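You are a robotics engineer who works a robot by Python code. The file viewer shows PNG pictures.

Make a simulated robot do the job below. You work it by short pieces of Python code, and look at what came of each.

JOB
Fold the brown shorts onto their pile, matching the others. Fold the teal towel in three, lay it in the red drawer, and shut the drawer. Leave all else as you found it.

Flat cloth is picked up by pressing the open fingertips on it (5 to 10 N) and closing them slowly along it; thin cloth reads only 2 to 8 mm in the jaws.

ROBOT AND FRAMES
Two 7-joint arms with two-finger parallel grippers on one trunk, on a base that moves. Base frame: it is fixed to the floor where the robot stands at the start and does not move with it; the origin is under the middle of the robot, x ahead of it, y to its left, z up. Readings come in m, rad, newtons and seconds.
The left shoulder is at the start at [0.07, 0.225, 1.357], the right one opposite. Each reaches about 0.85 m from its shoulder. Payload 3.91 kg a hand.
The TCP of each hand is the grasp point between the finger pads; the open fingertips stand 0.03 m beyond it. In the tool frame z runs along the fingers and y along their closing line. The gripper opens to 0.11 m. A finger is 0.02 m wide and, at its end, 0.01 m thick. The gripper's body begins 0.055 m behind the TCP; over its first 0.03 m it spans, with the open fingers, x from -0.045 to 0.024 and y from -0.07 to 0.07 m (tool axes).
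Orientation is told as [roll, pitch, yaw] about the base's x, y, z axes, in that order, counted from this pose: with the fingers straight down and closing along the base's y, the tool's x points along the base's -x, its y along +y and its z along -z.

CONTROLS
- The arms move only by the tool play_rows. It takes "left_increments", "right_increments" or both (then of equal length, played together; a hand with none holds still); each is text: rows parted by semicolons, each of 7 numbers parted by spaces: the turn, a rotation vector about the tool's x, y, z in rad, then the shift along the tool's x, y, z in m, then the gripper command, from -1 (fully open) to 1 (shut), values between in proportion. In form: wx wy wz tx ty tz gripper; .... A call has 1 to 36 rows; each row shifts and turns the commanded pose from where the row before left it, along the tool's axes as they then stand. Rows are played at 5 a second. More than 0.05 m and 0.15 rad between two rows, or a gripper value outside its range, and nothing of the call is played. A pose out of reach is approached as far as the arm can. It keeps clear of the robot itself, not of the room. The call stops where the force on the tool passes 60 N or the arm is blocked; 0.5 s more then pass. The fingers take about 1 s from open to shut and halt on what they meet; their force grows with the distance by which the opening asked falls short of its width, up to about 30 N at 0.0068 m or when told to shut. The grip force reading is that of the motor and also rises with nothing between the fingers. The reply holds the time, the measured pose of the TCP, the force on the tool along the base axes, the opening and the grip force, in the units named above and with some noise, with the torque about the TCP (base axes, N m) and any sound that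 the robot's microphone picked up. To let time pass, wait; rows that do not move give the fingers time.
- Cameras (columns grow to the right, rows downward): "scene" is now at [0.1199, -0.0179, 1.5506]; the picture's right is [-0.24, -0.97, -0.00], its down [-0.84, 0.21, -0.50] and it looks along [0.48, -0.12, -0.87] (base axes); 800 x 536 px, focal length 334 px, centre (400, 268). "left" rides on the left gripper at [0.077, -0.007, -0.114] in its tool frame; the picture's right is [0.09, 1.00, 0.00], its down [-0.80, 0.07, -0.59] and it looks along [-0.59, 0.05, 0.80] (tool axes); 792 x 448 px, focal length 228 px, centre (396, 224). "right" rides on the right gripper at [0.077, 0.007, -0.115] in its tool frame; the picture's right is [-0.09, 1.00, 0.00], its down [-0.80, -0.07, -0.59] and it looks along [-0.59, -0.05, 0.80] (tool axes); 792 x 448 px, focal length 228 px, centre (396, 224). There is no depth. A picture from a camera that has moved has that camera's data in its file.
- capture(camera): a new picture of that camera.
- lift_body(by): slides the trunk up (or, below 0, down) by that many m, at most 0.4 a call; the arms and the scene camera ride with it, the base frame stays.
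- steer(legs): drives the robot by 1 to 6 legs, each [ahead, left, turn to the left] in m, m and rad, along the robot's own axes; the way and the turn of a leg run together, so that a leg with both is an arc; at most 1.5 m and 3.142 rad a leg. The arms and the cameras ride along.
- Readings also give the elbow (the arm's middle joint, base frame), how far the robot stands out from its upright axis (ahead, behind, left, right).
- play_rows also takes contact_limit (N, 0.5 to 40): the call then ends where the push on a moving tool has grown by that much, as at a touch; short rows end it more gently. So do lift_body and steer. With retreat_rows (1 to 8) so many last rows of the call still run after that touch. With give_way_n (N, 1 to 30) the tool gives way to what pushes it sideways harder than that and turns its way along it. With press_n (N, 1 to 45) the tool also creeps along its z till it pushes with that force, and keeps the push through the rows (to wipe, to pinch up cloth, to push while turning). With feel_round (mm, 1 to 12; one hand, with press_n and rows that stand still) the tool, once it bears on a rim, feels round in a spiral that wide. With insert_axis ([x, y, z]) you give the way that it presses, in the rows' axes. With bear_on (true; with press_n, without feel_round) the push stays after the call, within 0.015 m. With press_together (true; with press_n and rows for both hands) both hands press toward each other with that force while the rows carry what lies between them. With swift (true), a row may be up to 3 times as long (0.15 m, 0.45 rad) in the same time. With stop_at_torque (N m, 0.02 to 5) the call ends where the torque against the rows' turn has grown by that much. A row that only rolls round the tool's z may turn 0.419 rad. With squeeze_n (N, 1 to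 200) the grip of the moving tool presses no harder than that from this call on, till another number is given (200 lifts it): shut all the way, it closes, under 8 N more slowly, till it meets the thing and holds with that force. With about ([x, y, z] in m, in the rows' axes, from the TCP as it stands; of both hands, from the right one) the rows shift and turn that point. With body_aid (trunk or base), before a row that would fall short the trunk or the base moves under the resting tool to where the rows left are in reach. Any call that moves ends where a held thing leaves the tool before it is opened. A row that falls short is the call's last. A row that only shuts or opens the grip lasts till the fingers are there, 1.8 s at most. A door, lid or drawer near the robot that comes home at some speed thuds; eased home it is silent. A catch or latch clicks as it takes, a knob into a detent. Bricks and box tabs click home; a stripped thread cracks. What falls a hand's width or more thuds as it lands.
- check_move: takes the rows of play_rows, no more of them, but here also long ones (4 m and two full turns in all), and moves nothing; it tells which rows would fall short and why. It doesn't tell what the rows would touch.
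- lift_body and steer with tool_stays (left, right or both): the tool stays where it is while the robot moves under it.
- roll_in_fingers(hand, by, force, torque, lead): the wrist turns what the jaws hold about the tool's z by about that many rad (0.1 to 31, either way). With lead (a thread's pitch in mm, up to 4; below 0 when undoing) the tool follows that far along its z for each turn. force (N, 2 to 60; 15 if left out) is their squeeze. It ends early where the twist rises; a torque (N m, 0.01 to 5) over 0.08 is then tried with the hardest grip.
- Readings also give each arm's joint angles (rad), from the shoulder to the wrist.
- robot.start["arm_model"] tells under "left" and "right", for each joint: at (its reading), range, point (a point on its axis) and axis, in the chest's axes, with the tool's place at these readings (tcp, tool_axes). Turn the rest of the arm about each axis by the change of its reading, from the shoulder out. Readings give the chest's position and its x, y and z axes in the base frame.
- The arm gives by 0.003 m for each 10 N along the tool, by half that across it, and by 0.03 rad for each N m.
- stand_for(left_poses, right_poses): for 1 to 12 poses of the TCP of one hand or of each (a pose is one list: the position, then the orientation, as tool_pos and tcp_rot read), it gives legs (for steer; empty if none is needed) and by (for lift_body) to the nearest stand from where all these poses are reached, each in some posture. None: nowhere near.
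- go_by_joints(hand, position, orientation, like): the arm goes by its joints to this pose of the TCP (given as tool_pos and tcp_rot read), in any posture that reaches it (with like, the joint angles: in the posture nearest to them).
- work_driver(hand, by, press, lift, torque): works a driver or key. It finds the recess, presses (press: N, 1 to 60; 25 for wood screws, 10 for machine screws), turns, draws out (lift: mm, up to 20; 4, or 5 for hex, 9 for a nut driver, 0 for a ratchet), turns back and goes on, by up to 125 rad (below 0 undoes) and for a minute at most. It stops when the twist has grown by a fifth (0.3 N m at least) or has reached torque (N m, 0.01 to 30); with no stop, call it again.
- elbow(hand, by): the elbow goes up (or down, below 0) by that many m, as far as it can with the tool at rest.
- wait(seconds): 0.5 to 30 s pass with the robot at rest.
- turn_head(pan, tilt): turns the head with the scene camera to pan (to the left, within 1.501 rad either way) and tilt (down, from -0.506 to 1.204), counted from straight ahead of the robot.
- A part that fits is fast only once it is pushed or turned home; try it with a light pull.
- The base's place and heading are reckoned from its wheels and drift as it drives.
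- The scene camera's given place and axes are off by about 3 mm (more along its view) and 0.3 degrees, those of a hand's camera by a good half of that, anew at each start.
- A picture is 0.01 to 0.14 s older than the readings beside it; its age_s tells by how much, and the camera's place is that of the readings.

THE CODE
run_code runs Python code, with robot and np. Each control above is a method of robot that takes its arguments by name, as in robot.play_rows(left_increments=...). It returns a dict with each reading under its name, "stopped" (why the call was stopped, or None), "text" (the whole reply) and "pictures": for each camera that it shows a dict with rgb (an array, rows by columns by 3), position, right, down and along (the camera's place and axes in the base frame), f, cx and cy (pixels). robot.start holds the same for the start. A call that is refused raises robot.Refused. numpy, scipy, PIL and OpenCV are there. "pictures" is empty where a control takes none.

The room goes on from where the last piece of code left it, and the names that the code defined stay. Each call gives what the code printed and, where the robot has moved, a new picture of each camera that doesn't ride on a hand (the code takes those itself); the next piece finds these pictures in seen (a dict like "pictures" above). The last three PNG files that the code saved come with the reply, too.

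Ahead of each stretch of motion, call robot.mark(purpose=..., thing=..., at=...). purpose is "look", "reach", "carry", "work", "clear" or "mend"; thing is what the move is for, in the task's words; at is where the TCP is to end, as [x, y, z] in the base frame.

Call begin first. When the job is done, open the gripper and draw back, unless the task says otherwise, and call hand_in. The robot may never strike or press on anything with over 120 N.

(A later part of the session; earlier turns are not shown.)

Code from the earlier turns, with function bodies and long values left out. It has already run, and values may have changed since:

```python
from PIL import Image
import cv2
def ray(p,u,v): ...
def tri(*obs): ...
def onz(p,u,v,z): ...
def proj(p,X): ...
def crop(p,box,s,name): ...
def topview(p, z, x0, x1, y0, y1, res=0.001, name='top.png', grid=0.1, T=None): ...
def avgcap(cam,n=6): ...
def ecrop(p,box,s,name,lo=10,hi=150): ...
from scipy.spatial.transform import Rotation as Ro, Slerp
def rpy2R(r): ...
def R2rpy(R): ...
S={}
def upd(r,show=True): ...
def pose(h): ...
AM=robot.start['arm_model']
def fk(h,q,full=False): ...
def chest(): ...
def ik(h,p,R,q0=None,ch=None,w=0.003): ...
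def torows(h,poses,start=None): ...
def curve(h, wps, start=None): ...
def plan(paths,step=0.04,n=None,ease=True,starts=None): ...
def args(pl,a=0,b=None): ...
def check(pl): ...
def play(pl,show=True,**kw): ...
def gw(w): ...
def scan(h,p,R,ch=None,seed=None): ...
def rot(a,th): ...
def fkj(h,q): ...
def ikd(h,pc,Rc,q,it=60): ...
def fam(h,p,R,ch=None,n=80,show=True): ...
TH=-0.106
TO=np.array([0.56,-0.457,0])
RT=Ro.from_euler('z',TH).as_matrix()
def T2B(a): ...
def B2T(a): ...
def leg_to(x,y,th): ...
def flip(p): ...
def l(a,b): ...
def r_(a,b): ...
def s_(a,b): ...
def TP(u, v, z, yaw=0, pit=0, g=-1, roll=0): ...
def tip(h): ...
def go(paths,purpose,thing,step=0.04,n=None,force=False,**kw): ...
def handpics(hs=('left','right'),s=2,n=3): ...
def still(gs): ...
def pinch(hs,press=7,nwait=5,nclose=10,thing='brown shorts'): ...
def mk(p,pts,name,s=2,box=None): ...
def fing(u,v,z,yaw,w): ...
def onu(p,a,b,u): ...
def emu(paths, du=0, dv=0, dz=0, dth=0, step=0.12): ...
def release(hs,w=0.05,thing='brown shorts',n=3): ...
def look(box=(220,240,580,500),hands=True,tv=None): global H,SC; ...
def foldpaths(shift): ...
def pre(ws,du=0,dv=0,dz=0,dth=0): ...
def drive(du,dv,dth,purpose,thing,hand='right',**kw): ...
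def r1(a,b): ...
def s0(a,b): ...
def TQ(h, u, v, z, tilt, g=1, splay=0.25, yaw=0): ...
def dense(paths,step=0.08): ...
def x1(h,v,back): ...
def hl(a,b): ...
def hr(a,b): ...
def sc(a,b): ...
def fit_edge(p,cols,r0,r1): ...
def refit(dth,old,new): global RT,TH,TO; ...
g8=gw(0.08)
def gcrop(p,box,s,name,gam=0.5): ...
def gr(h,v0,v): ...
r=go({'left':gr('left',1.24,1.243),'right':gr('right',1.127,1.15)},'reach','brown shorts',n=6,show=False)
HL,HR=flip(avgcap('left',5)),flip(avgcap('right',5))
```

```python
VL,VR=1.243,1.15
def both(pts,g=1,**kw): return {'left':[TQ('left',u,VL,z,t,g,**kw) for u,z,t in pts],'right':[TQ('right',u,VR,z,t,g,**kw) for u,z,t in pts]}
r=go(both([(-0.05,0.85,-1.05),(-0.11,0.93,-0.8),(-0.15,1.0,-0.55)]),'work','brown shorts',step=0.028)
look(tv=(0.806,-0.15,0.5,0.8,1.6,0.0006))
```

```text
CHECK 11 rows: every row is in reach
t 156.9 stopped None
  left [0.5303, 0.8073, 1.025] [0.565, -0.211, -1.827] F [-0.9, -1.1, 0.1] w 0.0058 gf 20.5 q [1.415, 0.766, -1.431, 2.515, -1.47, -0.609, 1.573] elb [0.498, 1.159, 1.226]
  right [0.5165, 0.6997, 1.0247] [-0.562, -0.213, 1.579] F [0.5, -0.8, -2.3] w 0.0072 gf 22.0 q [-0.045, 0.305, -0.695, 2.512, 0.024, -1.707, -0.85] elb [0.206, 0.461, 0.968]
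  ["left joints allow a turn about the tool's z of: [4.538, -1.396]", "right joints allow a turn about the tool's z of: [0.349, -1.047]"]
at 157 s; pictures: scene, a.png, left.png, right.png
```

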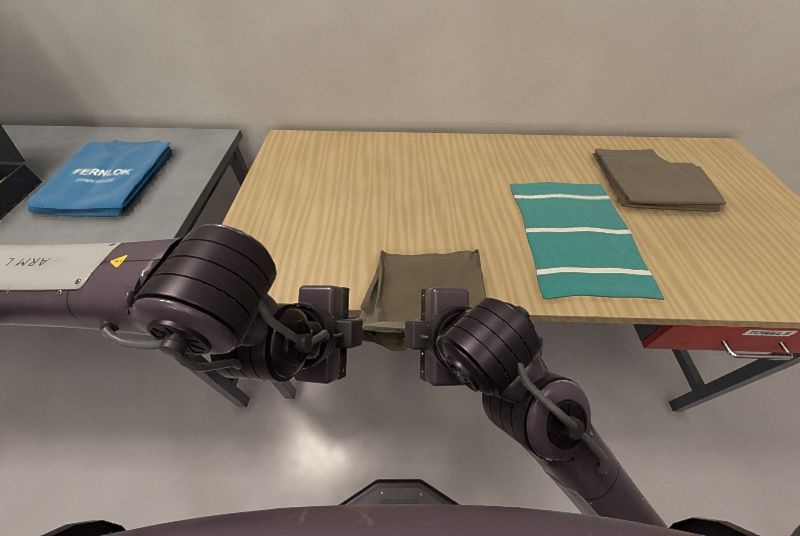

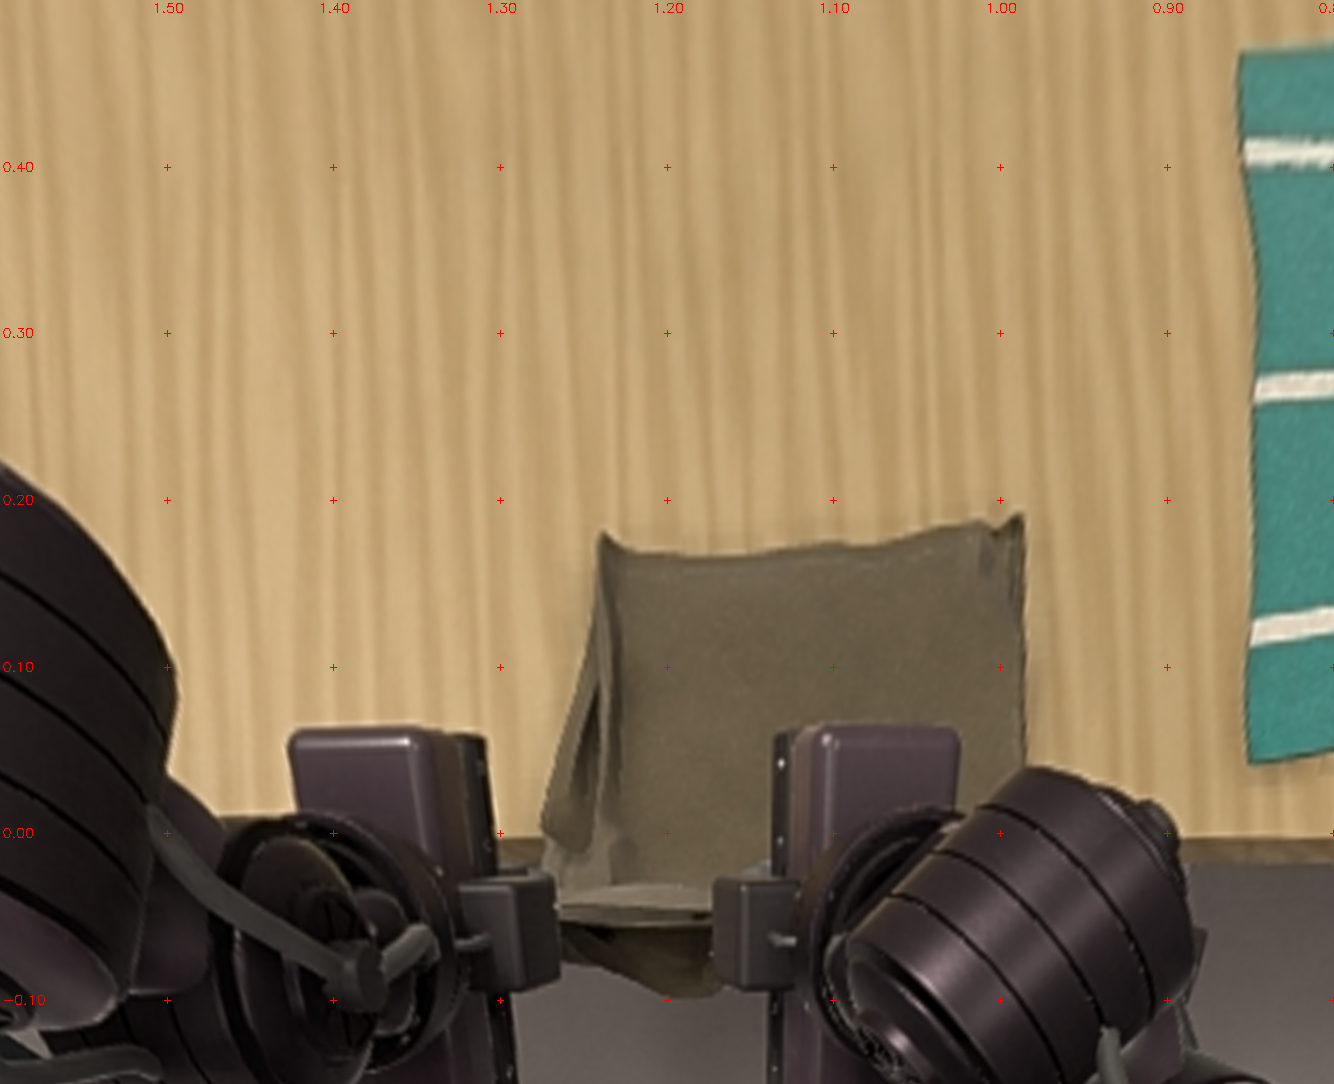

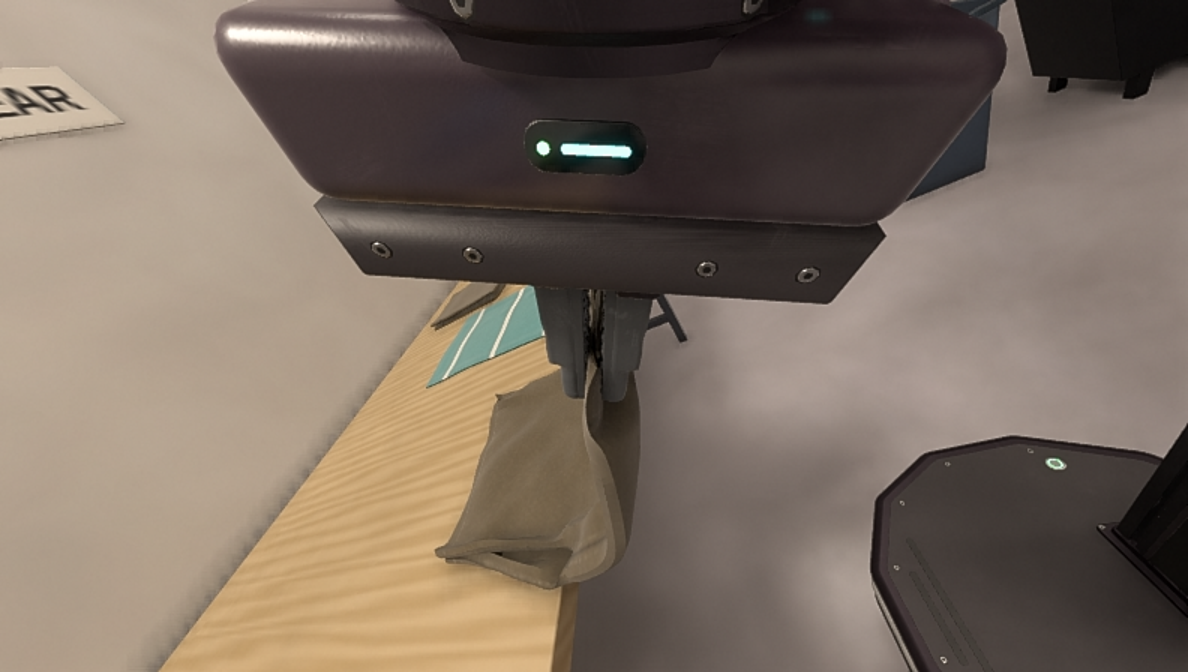

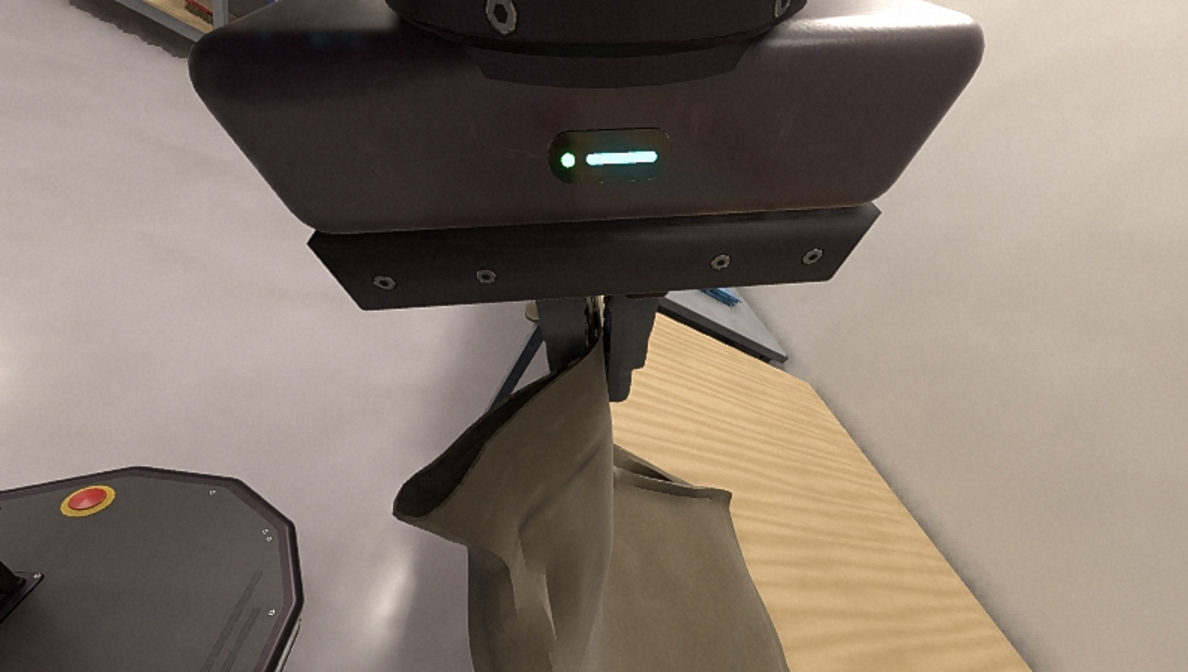

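```python
VL,VR=1.247,1.154
p1=[(-0.178,0.995,-0.3),(-0.13,1.005,-0.15)]
fw=0.15
pp=both(p1);VL,VR=1.265,1.172
p2=both([(0.10-fw,0.95,0.15),(0.16-fw,0.88,0.4),(0.188-fw,0.838,0.5)])
r=check(plan({h:pp[h]+p2[h] for h in pp},step=0.028))
if 'every row' in r['text']:
    r=go(pp,'work','brown shorts',step=0.025)
    if r and not r['stopped']:
        drive(fw,0,0,'work','brown shorts')
    print(tip('left'),tip('right'))
    look(tv=(0.806,-0.15,0.5,0.8,1.6,0.0006))
```

```text
CHECK 17 rows: left hand would fall short: row 2, 16, 17 (row 2: joint 4, 5 at its end (1 is at the shoulder); short by 0.011 m and 0.052 rad; another posture of the arm reaches the last pose; with body_aid the robot looks for a place from which the rows are in reach)
right hand would fall short: row 5, 6, 7, 8, 9, 10, 11, 12, 13, 14, 15, 16, 17 (row 5: the arm would meet the robot's body; short by 0.01 m and 0.052 rad; another posture of the arm reaches the last pose; with body_aid the robot looks for a place from which the rows are in reach)
at 157 s; pictures: scene
```

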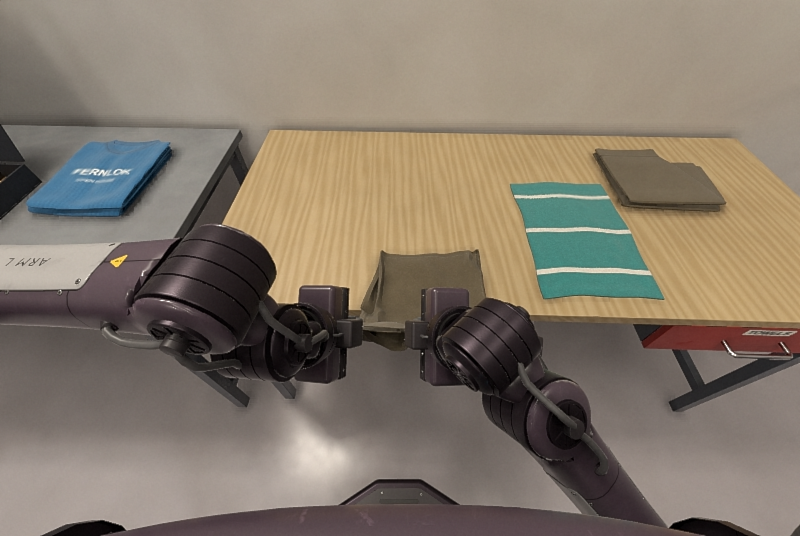

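```python
cands=[]
for p1 in ([(-0.15,1.025,-0.55),(-0.10,1.02,-0.55)],[(-0.14,1.035,-0.65),(-0.09,1.02,-0.65)],[(-0.165,0.995,-0.45),(-0.10,1.01,-0.55)],[(-0.09,1.02,-0.6)]):
    VL,VR=1.247,1.154;pp=both(p1);VL,VR=1.265,1.172
    for fw,te in((0.11,0.1),(0.11,-0.05)):
        p2=both([(0.10-fw,0.95,-0.35),(0.16-fw,0.88,-0.1),(0.185-fw,0.838,te)])
        print(p1,fw,te);r=check(plan({h:pp[h]+p2[h] for h in pp},step=0.028))
```

```text
[(-0.15, 1.025, -0.55), (-0.1, 1.02, -0.55)] 0.11 0.1
CHECK 15 rows: left hand would fall short: row 1, 2 (row 1: joint 4, 5 at its end (1 is at the shoulder); short by 0.008 m and 0.0 rad; another posture of the arm reaches the last pose; with body_aid the robot looks for a place from which the rows are in reach)
right hand would fall short: row 11, 12, 13, 14, 15 (row 11: the arm would meet the robot's body; short by 0.008 m and 0.017 rad; another posture of the arm reaches the last pose; with body_aid the robot looks for a place from which the rows are in reach)
[(-0.15, 1.025, -0.55), (-0.1, 1.02, -0.55)] 0.11 -0.05
CHECK 15 rows: left hand would fall short: row 1, 2 (row 1: joint 4, 5 at its end (1 is at the shoulder); short by 0.01 m and 0.0 rad; another posture of the arm reaches the last pose; with body_aid the robot looks for a place from which the rows are in reach)
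right hand would fall short: row 12, 13, 14, 15 (row 12: the arm would meet the robot's body; short by 0.016 m and 0.035 rad; another posture of the arm reaches the last pose; with body_aid the robot looks for a place from which the rows are in reach)
[(-0.14, 1.035, -0.65), (-0.09, 1.02, -0.65)] 0.11 0.1
CHECK 15 rows: left hand would fall short: row 1, 2 (row 1: joint 4, 5 at its end (1 is at the shoulder); short by 0.012 m and 0.017 rad; another posture of the arm reaches the last pose; with body_aid the robot looks for a place from which the rows are in reach)
right hand would fall short: row 11, 12, 13, 14, 15 (row 11: the arm would meet the robot's body; short by 0.016 m and 0.035 rad; another posture of the arm reaches the last pose; with body_aid the robot looks for a place from which the rows are in reach)
[(-0.14, 1.035, -0.65), (-0.09, 1.02, -0.65)] 0.11 -0.05
CHECK 15 rows: left hand would fall short: row 1, 2 (row 1: joint 4, 5 at its end (1 is at the shoulder); short by 0.011 m and 0.017 rad; another posture of the arm reaches the last pose; with body_aid the robot looks for a place from which the rows are in reach)
right hand would fall short: row 12, 13, 14, 15 (row 12: the arm would meet the robot's body; short by 0.025 m and 0.07 rad; another posture of the arm reaches the last pose; with body_aid the robot looks for a place from which the rows are in reach)
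[(-0.165, 0.995, -0.45), (-0.1, 1.01, -0.55)] 0.11 0.1
CHECK 16 rows: right hand would fall short: row 12, 13, 14, 15, 16 (row 12: the arm would meet the robot's body; short by 0.008 m and 0.017 rad; another posture of the arm reaches the last pose; with body_aid the robot looks for a place from which the rows are in reach)
[(-0.165, 0.995, -0.45), (-0.1, 1.01, -0.55)] 0.11 -0.05
CHECK 15 rows: right hand would fall short: row 12, 13, 14, 15 (row 12: the arm would meet the robot's body; short by 0.017 m and 0.052 rad; another posture of the arm reaches the last pose; with body_aid the robot looks for a place from which the rows are in reach)
[(-0.09, 1.02, -0.6)] 0.11 0.1
CHECK 14 rows: right hand would fall short: row 10, 11, 12, 13, 14 (row 10: the arm would meet the robot's body; short by 0.009 m and 0.017 rad; another posture of the arm reaches the last pose; with body_aid the robot looks for a place from which the rows are in reach)
[(-0.09, 1.02, -0.6)] 0.11 -0.05
CHECK 14 rows: right hand would fall short: row 11, 12, 13, 14 (row 11: the arm would meet the robot's body; short by 0.016 m and 0.035 rad; another posture of the arm reaches the last pose; with body_aid the robot looks for a place from which the rows are in reach)
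at 157 s; pictures: scene
```

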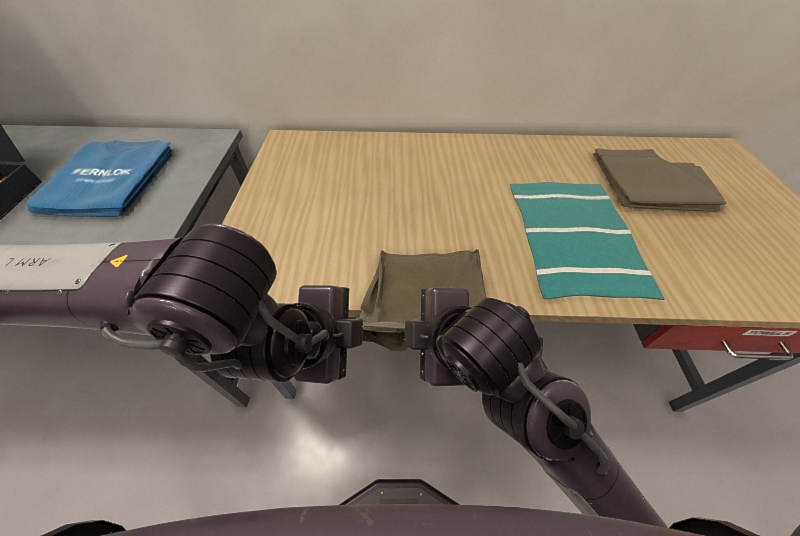

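```python
def selfmotion(h,p,R,q0,ch=None,show=True):
    c,C=ch if ch is not None else chest();pc=C.T@(np.array(p)-c);Rc=C.T@R;rg=np.array(AM[h]['range'])
    q,ok,pts=ikd(h,pc,Rc,q0,200)
    if not ok: print('no ik');return
    res=[]
    for sg in(1,-1):
        qq=q.copy();prev=None;out=[]
        for i in range(250):
            a,B,pts,J=fkj(h,qq);n=np.linalg.svd(J)[2][-1]
            if prev is None: n=n*sg
            elif n@prev<0: n=-n
            prev=n;q2=qq+0.04*n
            if (q2<rg[:,0]).any() or (q2>rg[:,1]).any(): break
            q2,ok,pts=ikd(h,pc,Rc,q2,5)
            if not ok: break
            qq=q2;out.append((qq.copy(),(C@pts[3]+c)))
        res.append(out)
        if show and out: print('  end',len(out),out[-1][0].round(2),out[-1][1].round(2),'max z',max(o[1][2] for o in out).round(2))
    return res
for u,z,t in[(-0.15,1.0,-0.55),(-0.09,1.01,-0.6),(-0.09,1.0,-0.75),(-0.06,1.0,-0.9),(-0.03,0.99,-1.0)]:
    w=TQ('right',u,1.155,z,t);print(u,z,t);selfmotion('right',w[0],w[1],S['right_joint angles'])
```

```text
-0.15 1.0 -0.55
  end 39 [-0.29 -0.38 -0.27  2.45 -1.21 -1.81 -0.44] [0.16 0.66 0.99] max z 0.99
  end 52 [ 0.92  0.56 -1.66  2.43  1.47 -1.86 -1.28] [0.41 0.38 1.1 ] max z 1.1
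-0.09 1.01 -0.6
  end 38 [-0.09 -0.4  -0.18  2.31 -1.17 -1.77 -0.49] [0.22 0.66 0.98] max z 0.98
  end 47 [ 0.72  0.48 -1.33  2.28  1.46 -1.84 -1.59] [0.38 0.4  1.06] max z 1.06
-0.09 1.0 -0.75
  end 45 [ 0.02 -0.05 -0.29  2.32 -1.46 -1.57  0.09] [0.24 0.56 0.96] max z 0.98
  end 48 [ 0.65  0.52 -1.41  2.32  1.44 -1.57 -1.56] [0.36 0.39 1.05] max z 1.05
-0.06 1.0 -0.9
  end 127 [ 2.56 -0.37 -2.56  2.34 -0.46 -0.71  2.28] [0.39 0.64 1.48] max z 1.48
  end 76 [-0.34 -0.39 -0.66  2.31  0.98 -0.93 -2.53] [0.15 0.67 1.  ] max z 1.04
-0.03 0.99 -1.0
  end 99 [ 2.32 -0.2  -2.56  2.24 -0.62 -0.88  2.12] [0.44 0.59 1.45] max z 1.45
  end 64 [-0.39 -0.38 -0.52  2.24  0.57 -0.84 -2.25] [0.13 0.67 1.  ] max z 1.07
at 157 s; pictures: none, as the robot has not moved
```

```python
VL,VR=1.25,1.157
r=go(both([(-0.165,0.993,-0.47),(-0.11,1.0,-0.7),(-0.055,0.985,-0.95)]),'work','brown shorts',step=0.028)
if r and not r['stopped']:
    robot.mark(purpose='work',thing='brown shorts',at=[float(x) for x in pose('right')[0]])
    r=upd(robot.elbow(hand='right',by=float(S['left_elbow'][2]-S['right_elbow'][2])+0.02))
look(tv=(0.806,-0.15,0.5,0.8,1.6,0.0006))
```

```text
CHECK 9 rows: left hand would fall short: row 1 (row 1: joint 4, 5 at its end (1 is at the shoulder); short by 0.005 m and 0.017 rad; another posture of the arm reaches the last pose; with body_aid the robot looks for a place from which the rows are in reach)
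NOT PLAYED
at 157 s; pictures: scene, a.png, left.png, right.png
```

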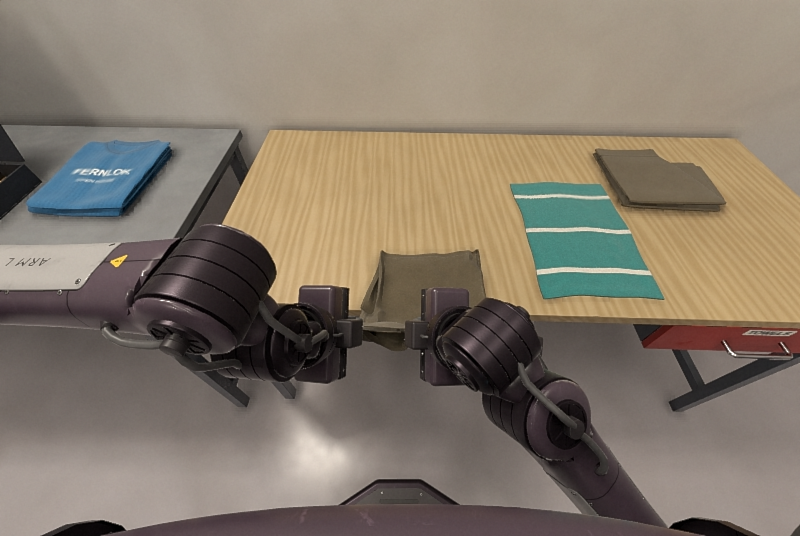

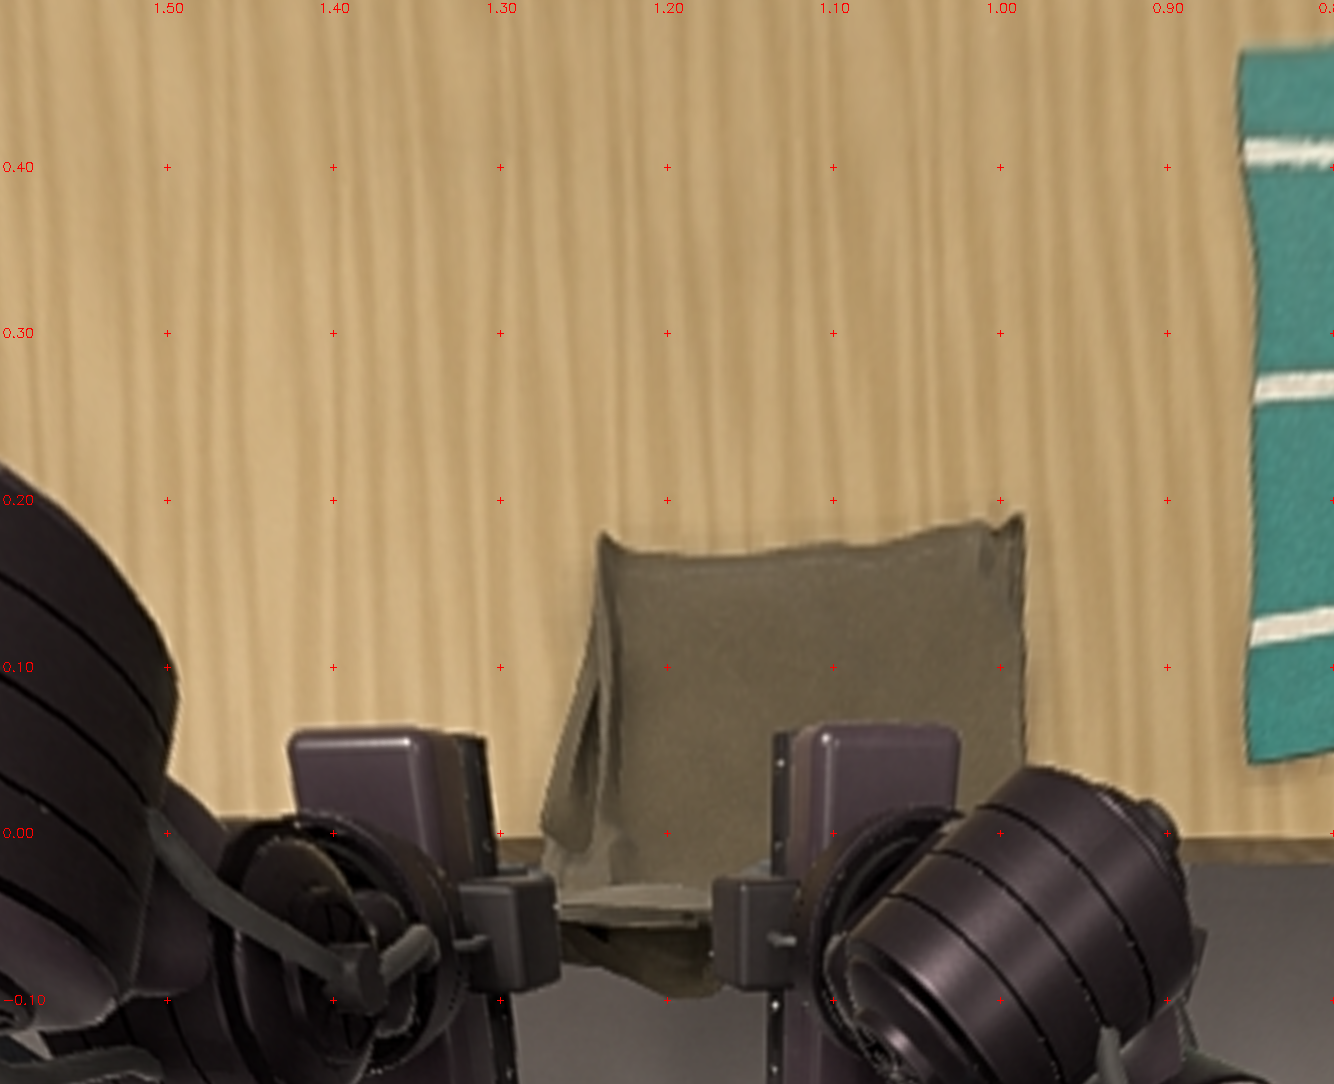

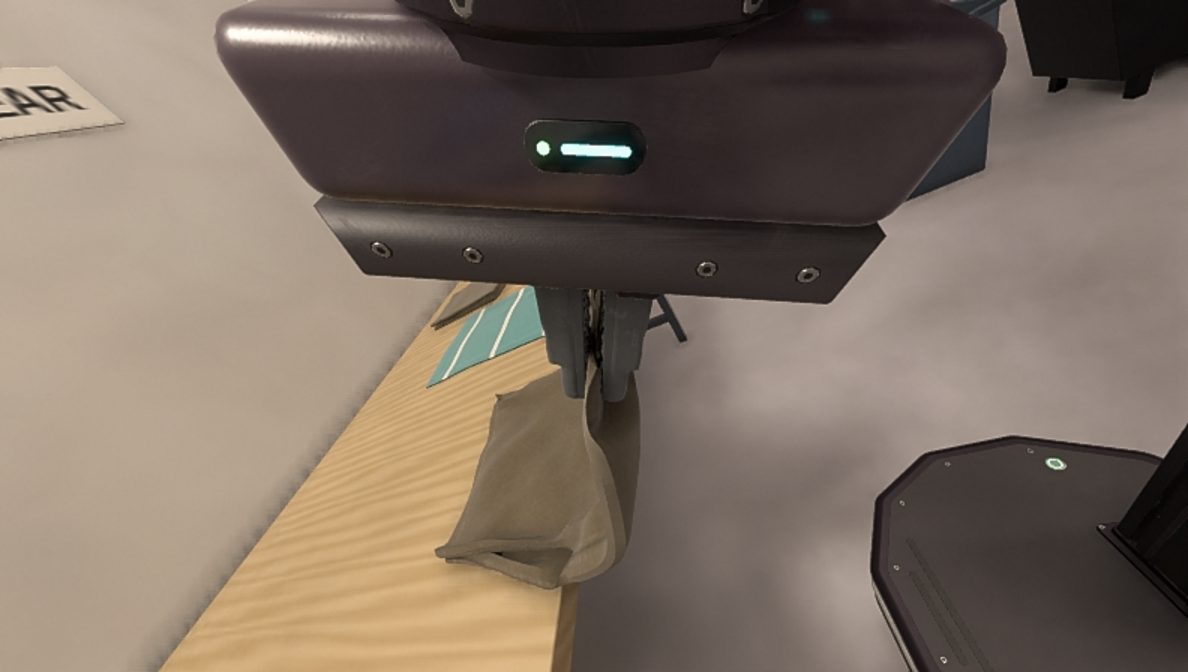

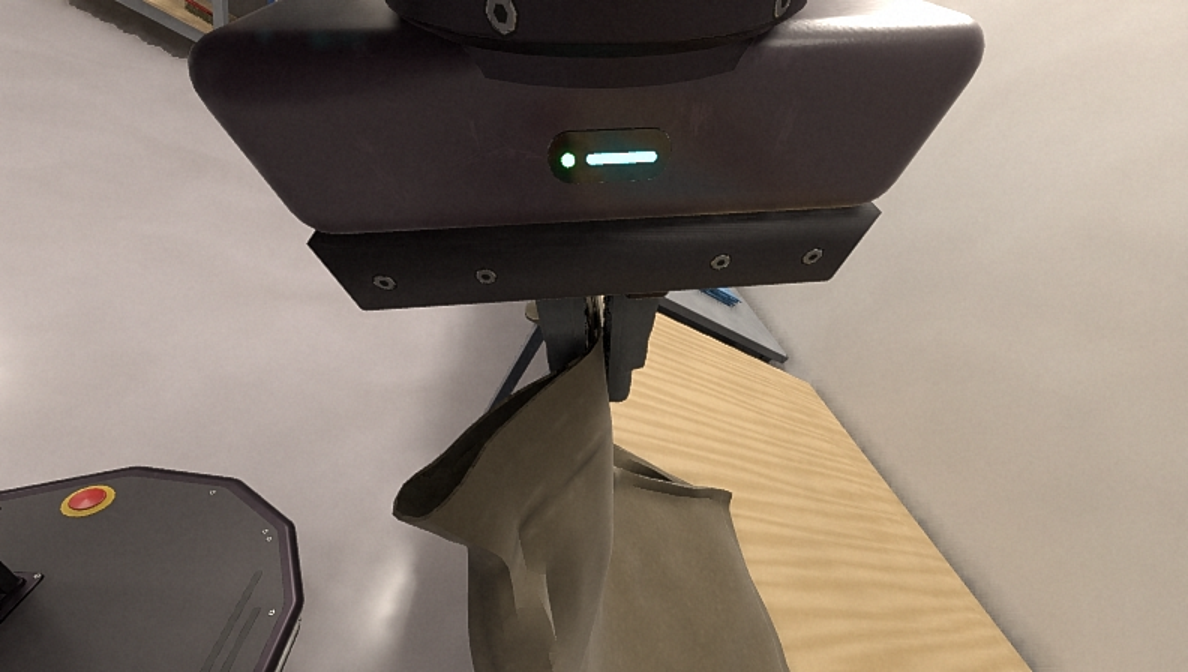

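```python
drive(-0.027,0,0,'work','brown shorts')
VL,VR=1.25,1.157
r=go(both([(-0.125,1.005,-0.7),(-0.075,0.995,-0.95)]),'work','brown shorts',step=0.028)
if r and not r['stopped']:
    robot.mark(purpose='work',thing='brown shorts',at=[float(x) for x in pose('right')[0]])
    r=upd(robot.elbow(hand='right',by=float(S['left_elbow'][2]-S['right_elbow'][2])+0.02))
look(tv=(0.806,-0.15,0.5,0.8,1.6,0.0006))
```

```text
t 158.5 stopped None
  left [0.5029, 0.81, 1.0253] [0.567, -0.211, -1.829] F [-1.1, 0.0, 0.4] w 0.0058 gf 21.3 q [1.414, 0.766, -1.431, 2.515, -1.47, -0.611, 1.571] elb [0.472, 1.162, 1.226]
  right [0.489, 0.7028, 1.0253] [-0.56, -0.213, 1.578] F [2.3, 0.0, -1.3] w 0.0072 gf 22.1 q [-0.044, 0.302, -0.695, 2.512, 0.026, -1.712, -0.853] elb [0.179, 0.466, 0.968]
base [-0.553  1.165  0.   ] 0.03
CHECK 7 rows: every row is in reach
t 160.4 stopped None
  left [0.5974, 0.8058, 1.0116] [0.962, -0.145, -1.899] F [-1.0, 0.1, -0.1] w 0.0058 gf 21.1 q [1.267, 1.004, -1.686, 2.37, -0.396, -1.035, 0.45] elb [0.418, 1.216, 1.203]
  right [0.5844, 0.6985, 1.0118] [-0.96, -0.147, 1.649] F [2.3, 0.0, -2.6] w 0.0072 gf 22.6 q [0.611, 0.766, -1.234, 2.313, 0.152, -1.271, -0.382] elb [0.302, 0.336, 1.074]
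  ["left joints allow a turn about the tool's z of: [4.189, -4.538]", "right joints allow a turn about the tool's z of: [2.967, -5.061]"]
t 162.4 stopped None
  left [0.5976, 0.806, 1.0113] [0.96, -0.147, -1.899] F [-0.3, 0.5, -0.1] w 0.0058 gf 21.3 q [1.267, 1.002, -1.691, 2.37, -0.389, -1.037, 0.445] elb [0.418, 1.2151, 1.203]
  right [0.5844, 0.6991, 1.011] [-0.96, -0.145, 1.651] F [2.2, -0.4, -2.8] w 0.0072 gf 22.3 q [1.473, 0.642, -1.768, 2.276, -0.969, -1.147, 1.201] elb [0.418, 0.355, 1.231]
at 163 s; pictures: scene, a.png, left.png, right.png
```

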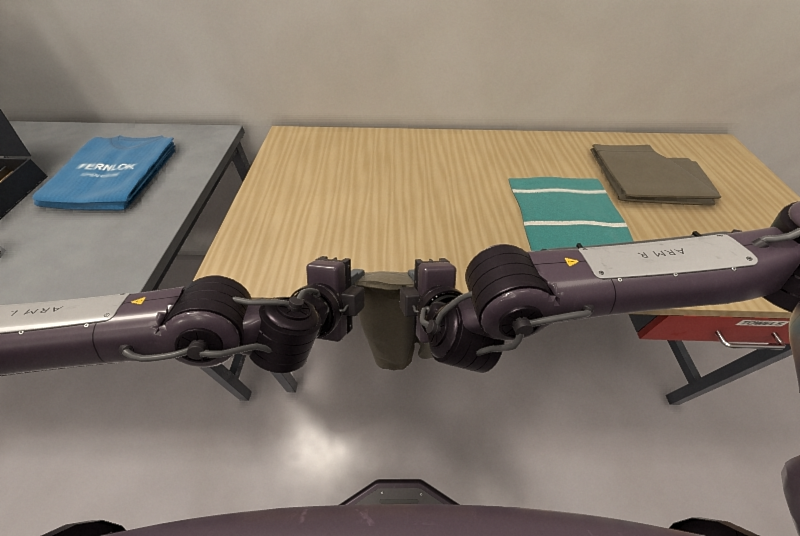

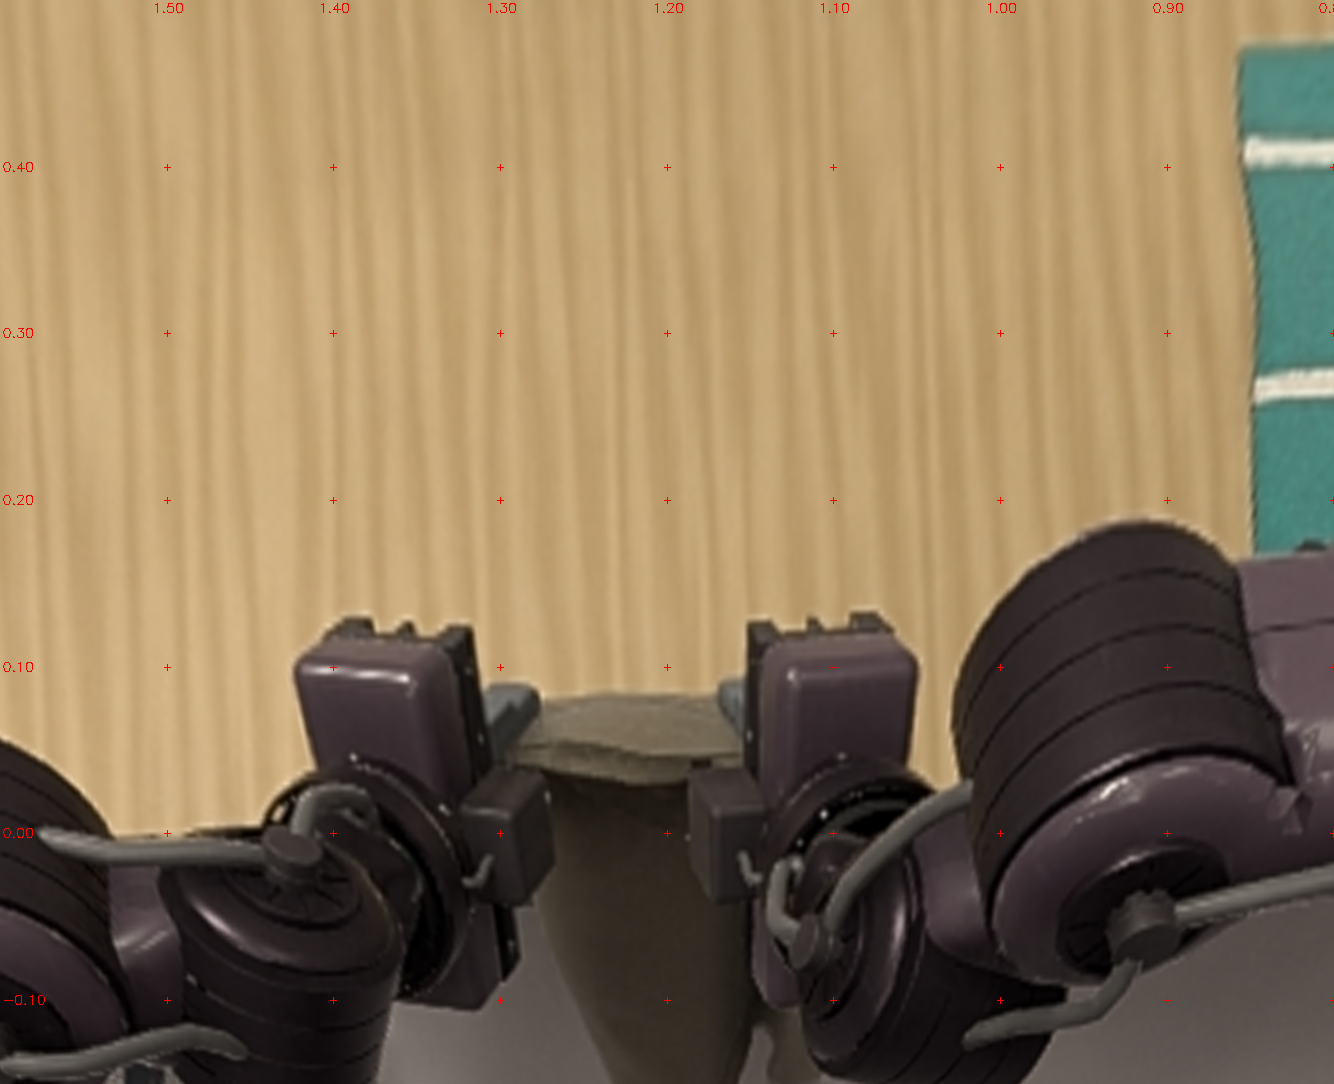

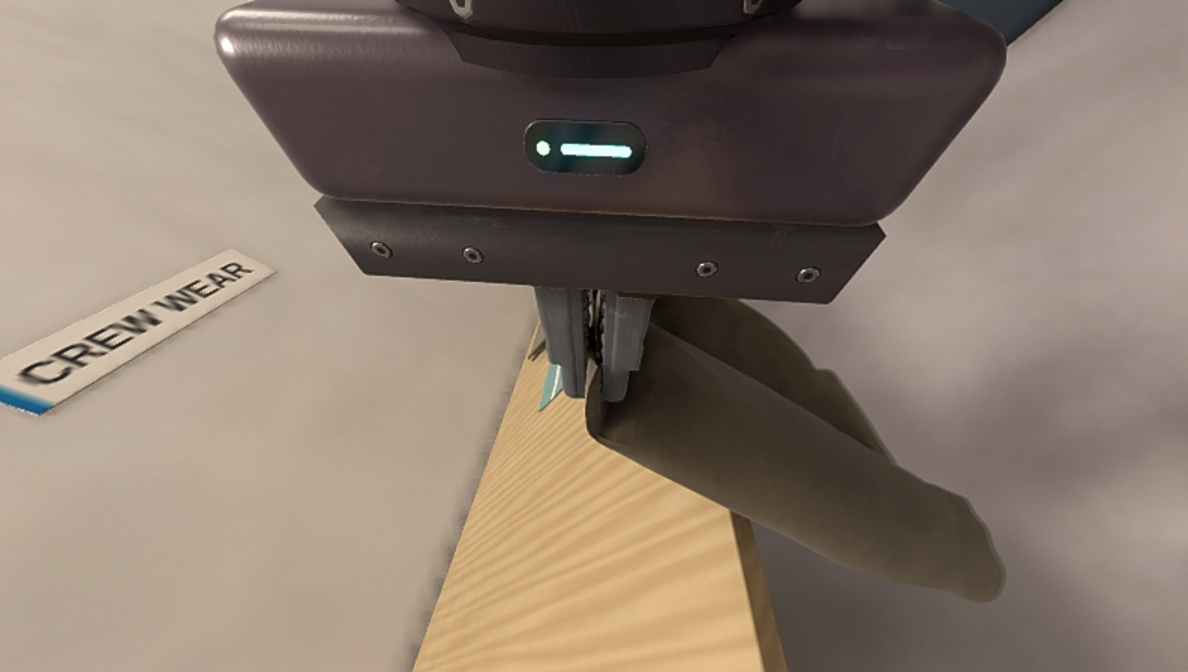

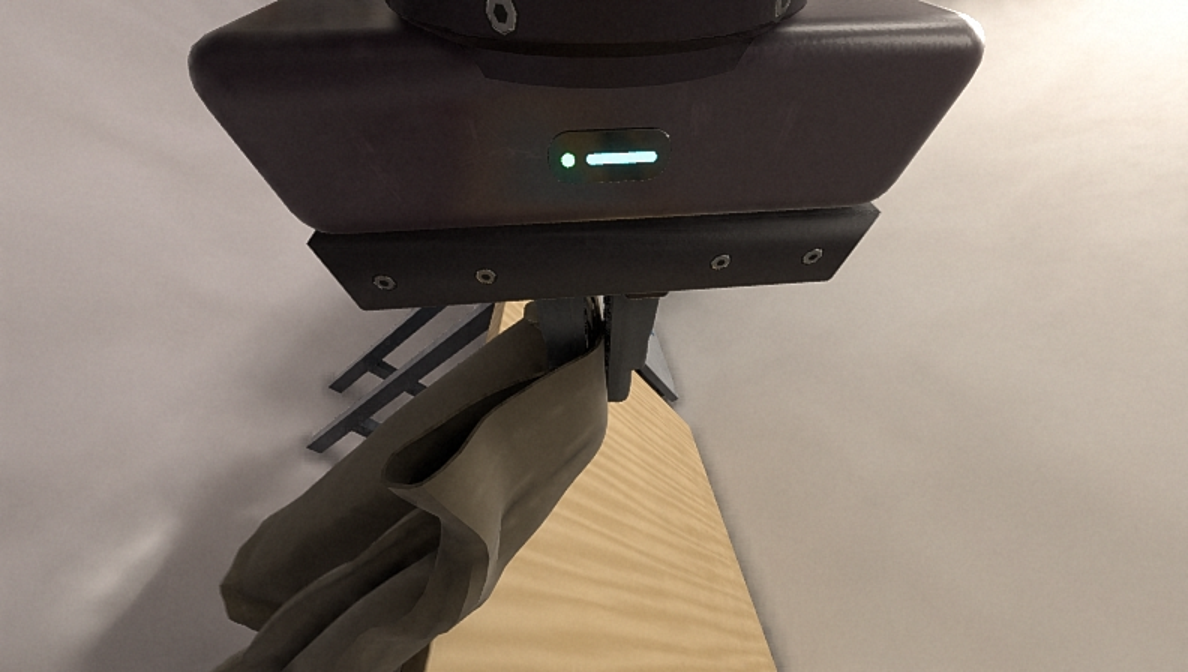

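```python
r=go(both([(-0.07,1.15,-0.95),(-0.04,1.29,-1.0),(0.06,1.32,-1.0)]),'mend','brown shorts',step=0.035)
SC=avgcap('scene',4);ecrop(SC,(280,0,540,300),4,'a.png',10,130);H=handpics(s=1.5)
```

```text
CHECK 14 rows: every row is in reach
t 168.9 stopped None
  left [0.7281, 0.7874, 1.3365] [1.019, -0.127, -1.911] F [-1.6, 0.6, 0.7] w 0.0058 gf 21.3 q [2.218, 0.686, -1.583, 1.827, -1.154, -0.197, 1.028] elb [0.438, 1.146, 1.405]
  right [0.7148, 0.6812, 1.3367] [-1.018, -0.133, 1.655] F [0.6, 0.0, -2.4] w 0.0072 gf 22.1 q [2.384, 0.531, -1.772, 1.801, -1.103, -0.161, 1.232] elb [0.358, 0.39, 1.45]
  ["left joints allow a turn about the tool's z of: [4.363, -2.094]", "right joints allow a turn about the tool's z of: [1.92, -4.538]"]
at 170 s; pictures: scene, a.png, left.png, right.png
```

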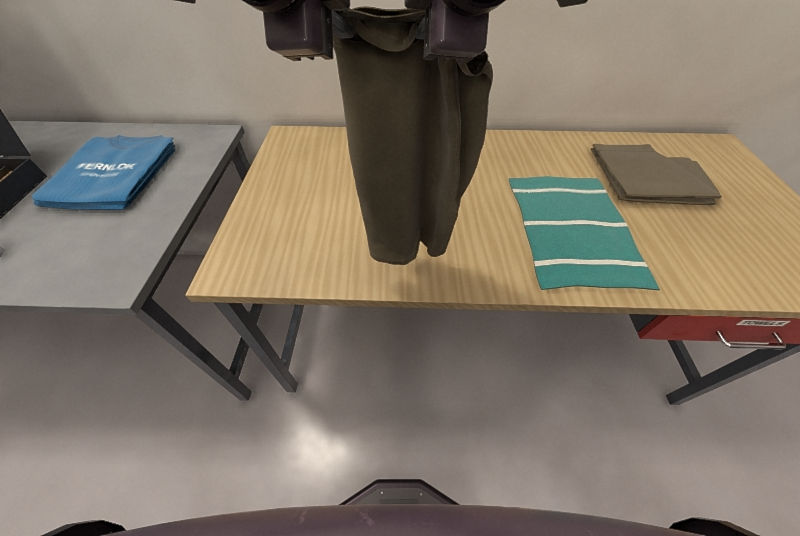

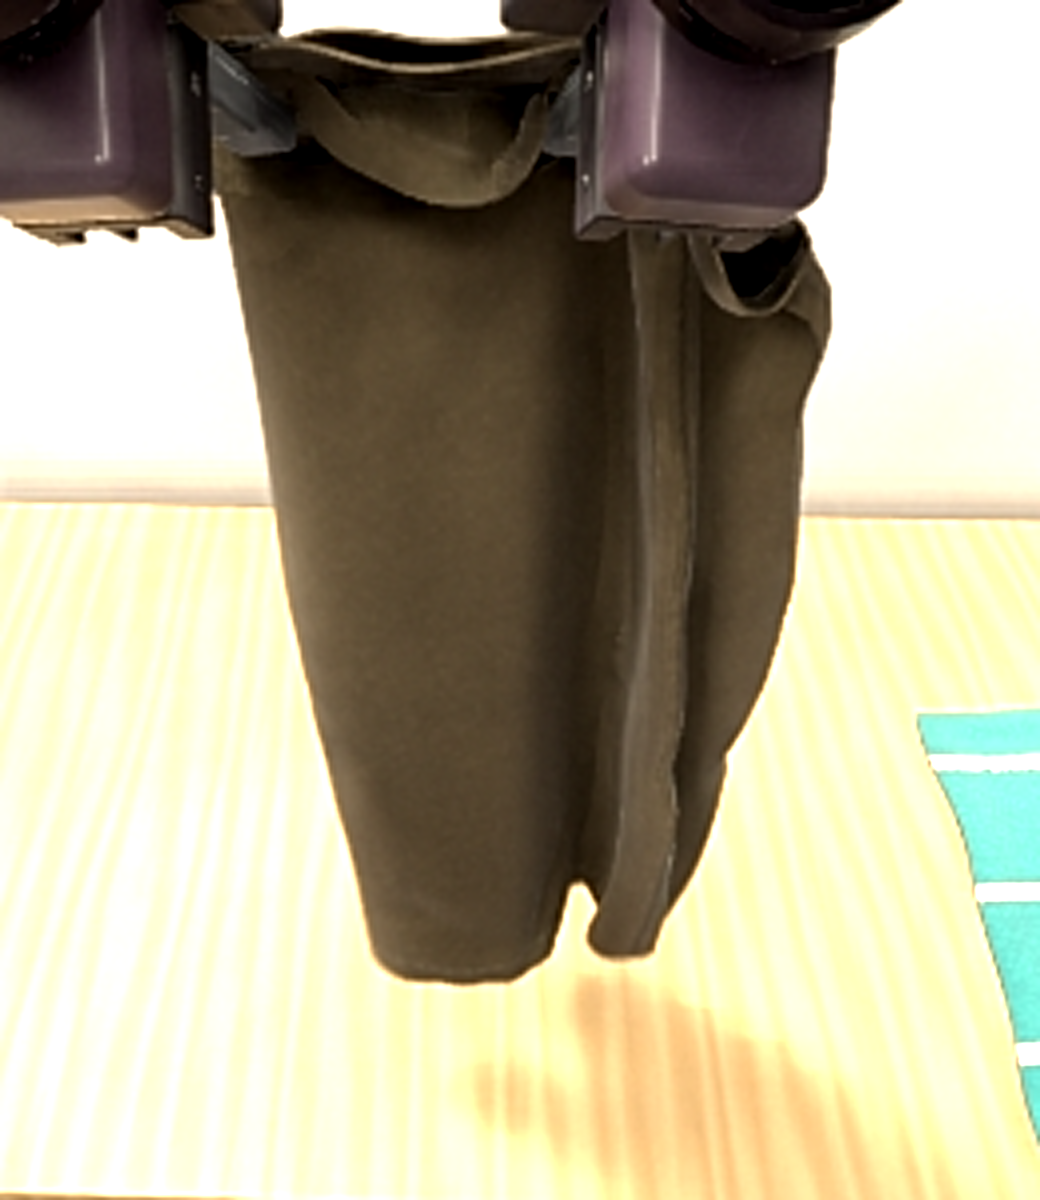

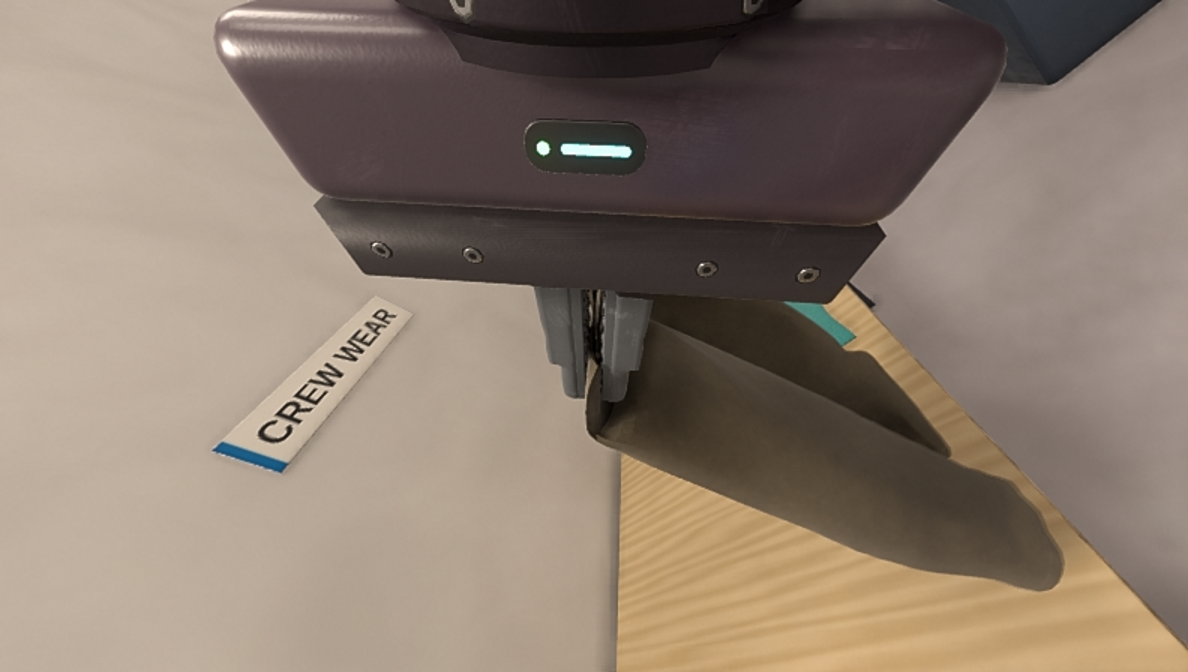

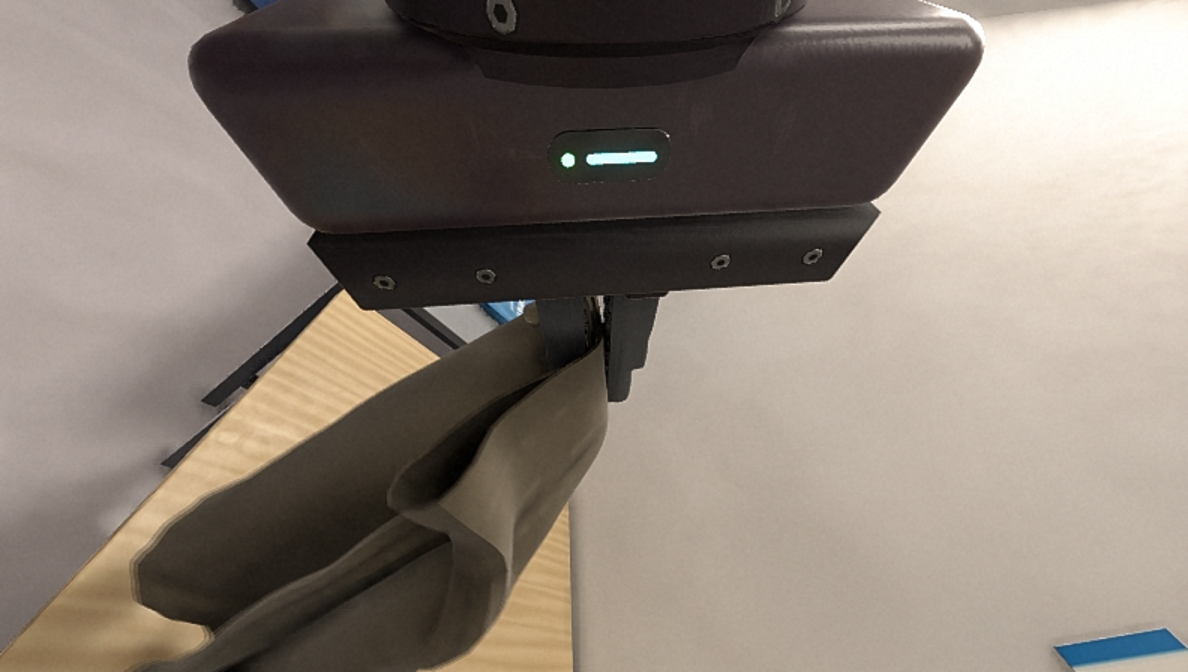

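```python
drive(0.25,0,-0.03,'mend','brown shorts')
print(tip('left'),tip('right'))
VL,VR=1.25,1.157
r=go(both([(0.42,1.28,-1.0),(0.40,1.22,-0.95),(0.30,1.10,-0.8),(0.18,0.98,-0.7),(0.08,0.88,-0.7)]),'mend','brown shorts',step=0.03)
look(tv=(0.806,-0.1,0.55,0.8,1.6,0.0006))
```

```text
t 171.8 stopped None
  left [0.9809, 0.7322, 1.3355] [1.018, -0.129, -1.948] F [-1.9, 0.8, 0.5] w 0.0058 gf 20.8 q [2.22, 0.689, -1.581, 1.833, -1.157, -0.195, 1.031] elb [0.702, 1.102, 1.406]
  right [0.9629, 0.6258, 1.3355] [-1.016, -0.133, 1.616] F [2.2, 0.1, -1.6] w 0.0072 gf 22.1 q [2.388, 0.536, -1.768, 1.81, -1.105, -0.162, 1.236] elb [0.592, 0.348, 1.451]
base [-0.299  1.166  0.   ] -0.005
[0.31583319 1.22474449 1.31987881] [0.31193704 1.13164266 1.31983646]
CHECK 24 rows: every row is in reach
t 177.2 stopped None
  left [0.7537, 0.7859, 0.903] [0.714, -0.19, -1.862] F [-1.2, 0.3, 1.7] w 0.0058 gf 20.8 q [1.473, 0.897, -2.36, 2.395, 0.04, -1.07, 0.436] elb [0.709, 1.152, 1.225]
  right [0.7398, 0.6784, 0.9026] [-0.719, -0.192, 1.604] F [1.8, 0.0, -0.5] w 0.007 gf 21.4 q [1.602, 0.281, -2.203, 2.244, -0.908, -1.084, 1.67] elb [0.707, 0.402, 1.256]
  ["left joints allow a turn about the tool's z of: [3.84, -4.363]", "right joints allow a turn about the tool's z of: [4.538, -1.745]"]
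at 177 s; pictures: scene, a.png, left.png, right.png
```

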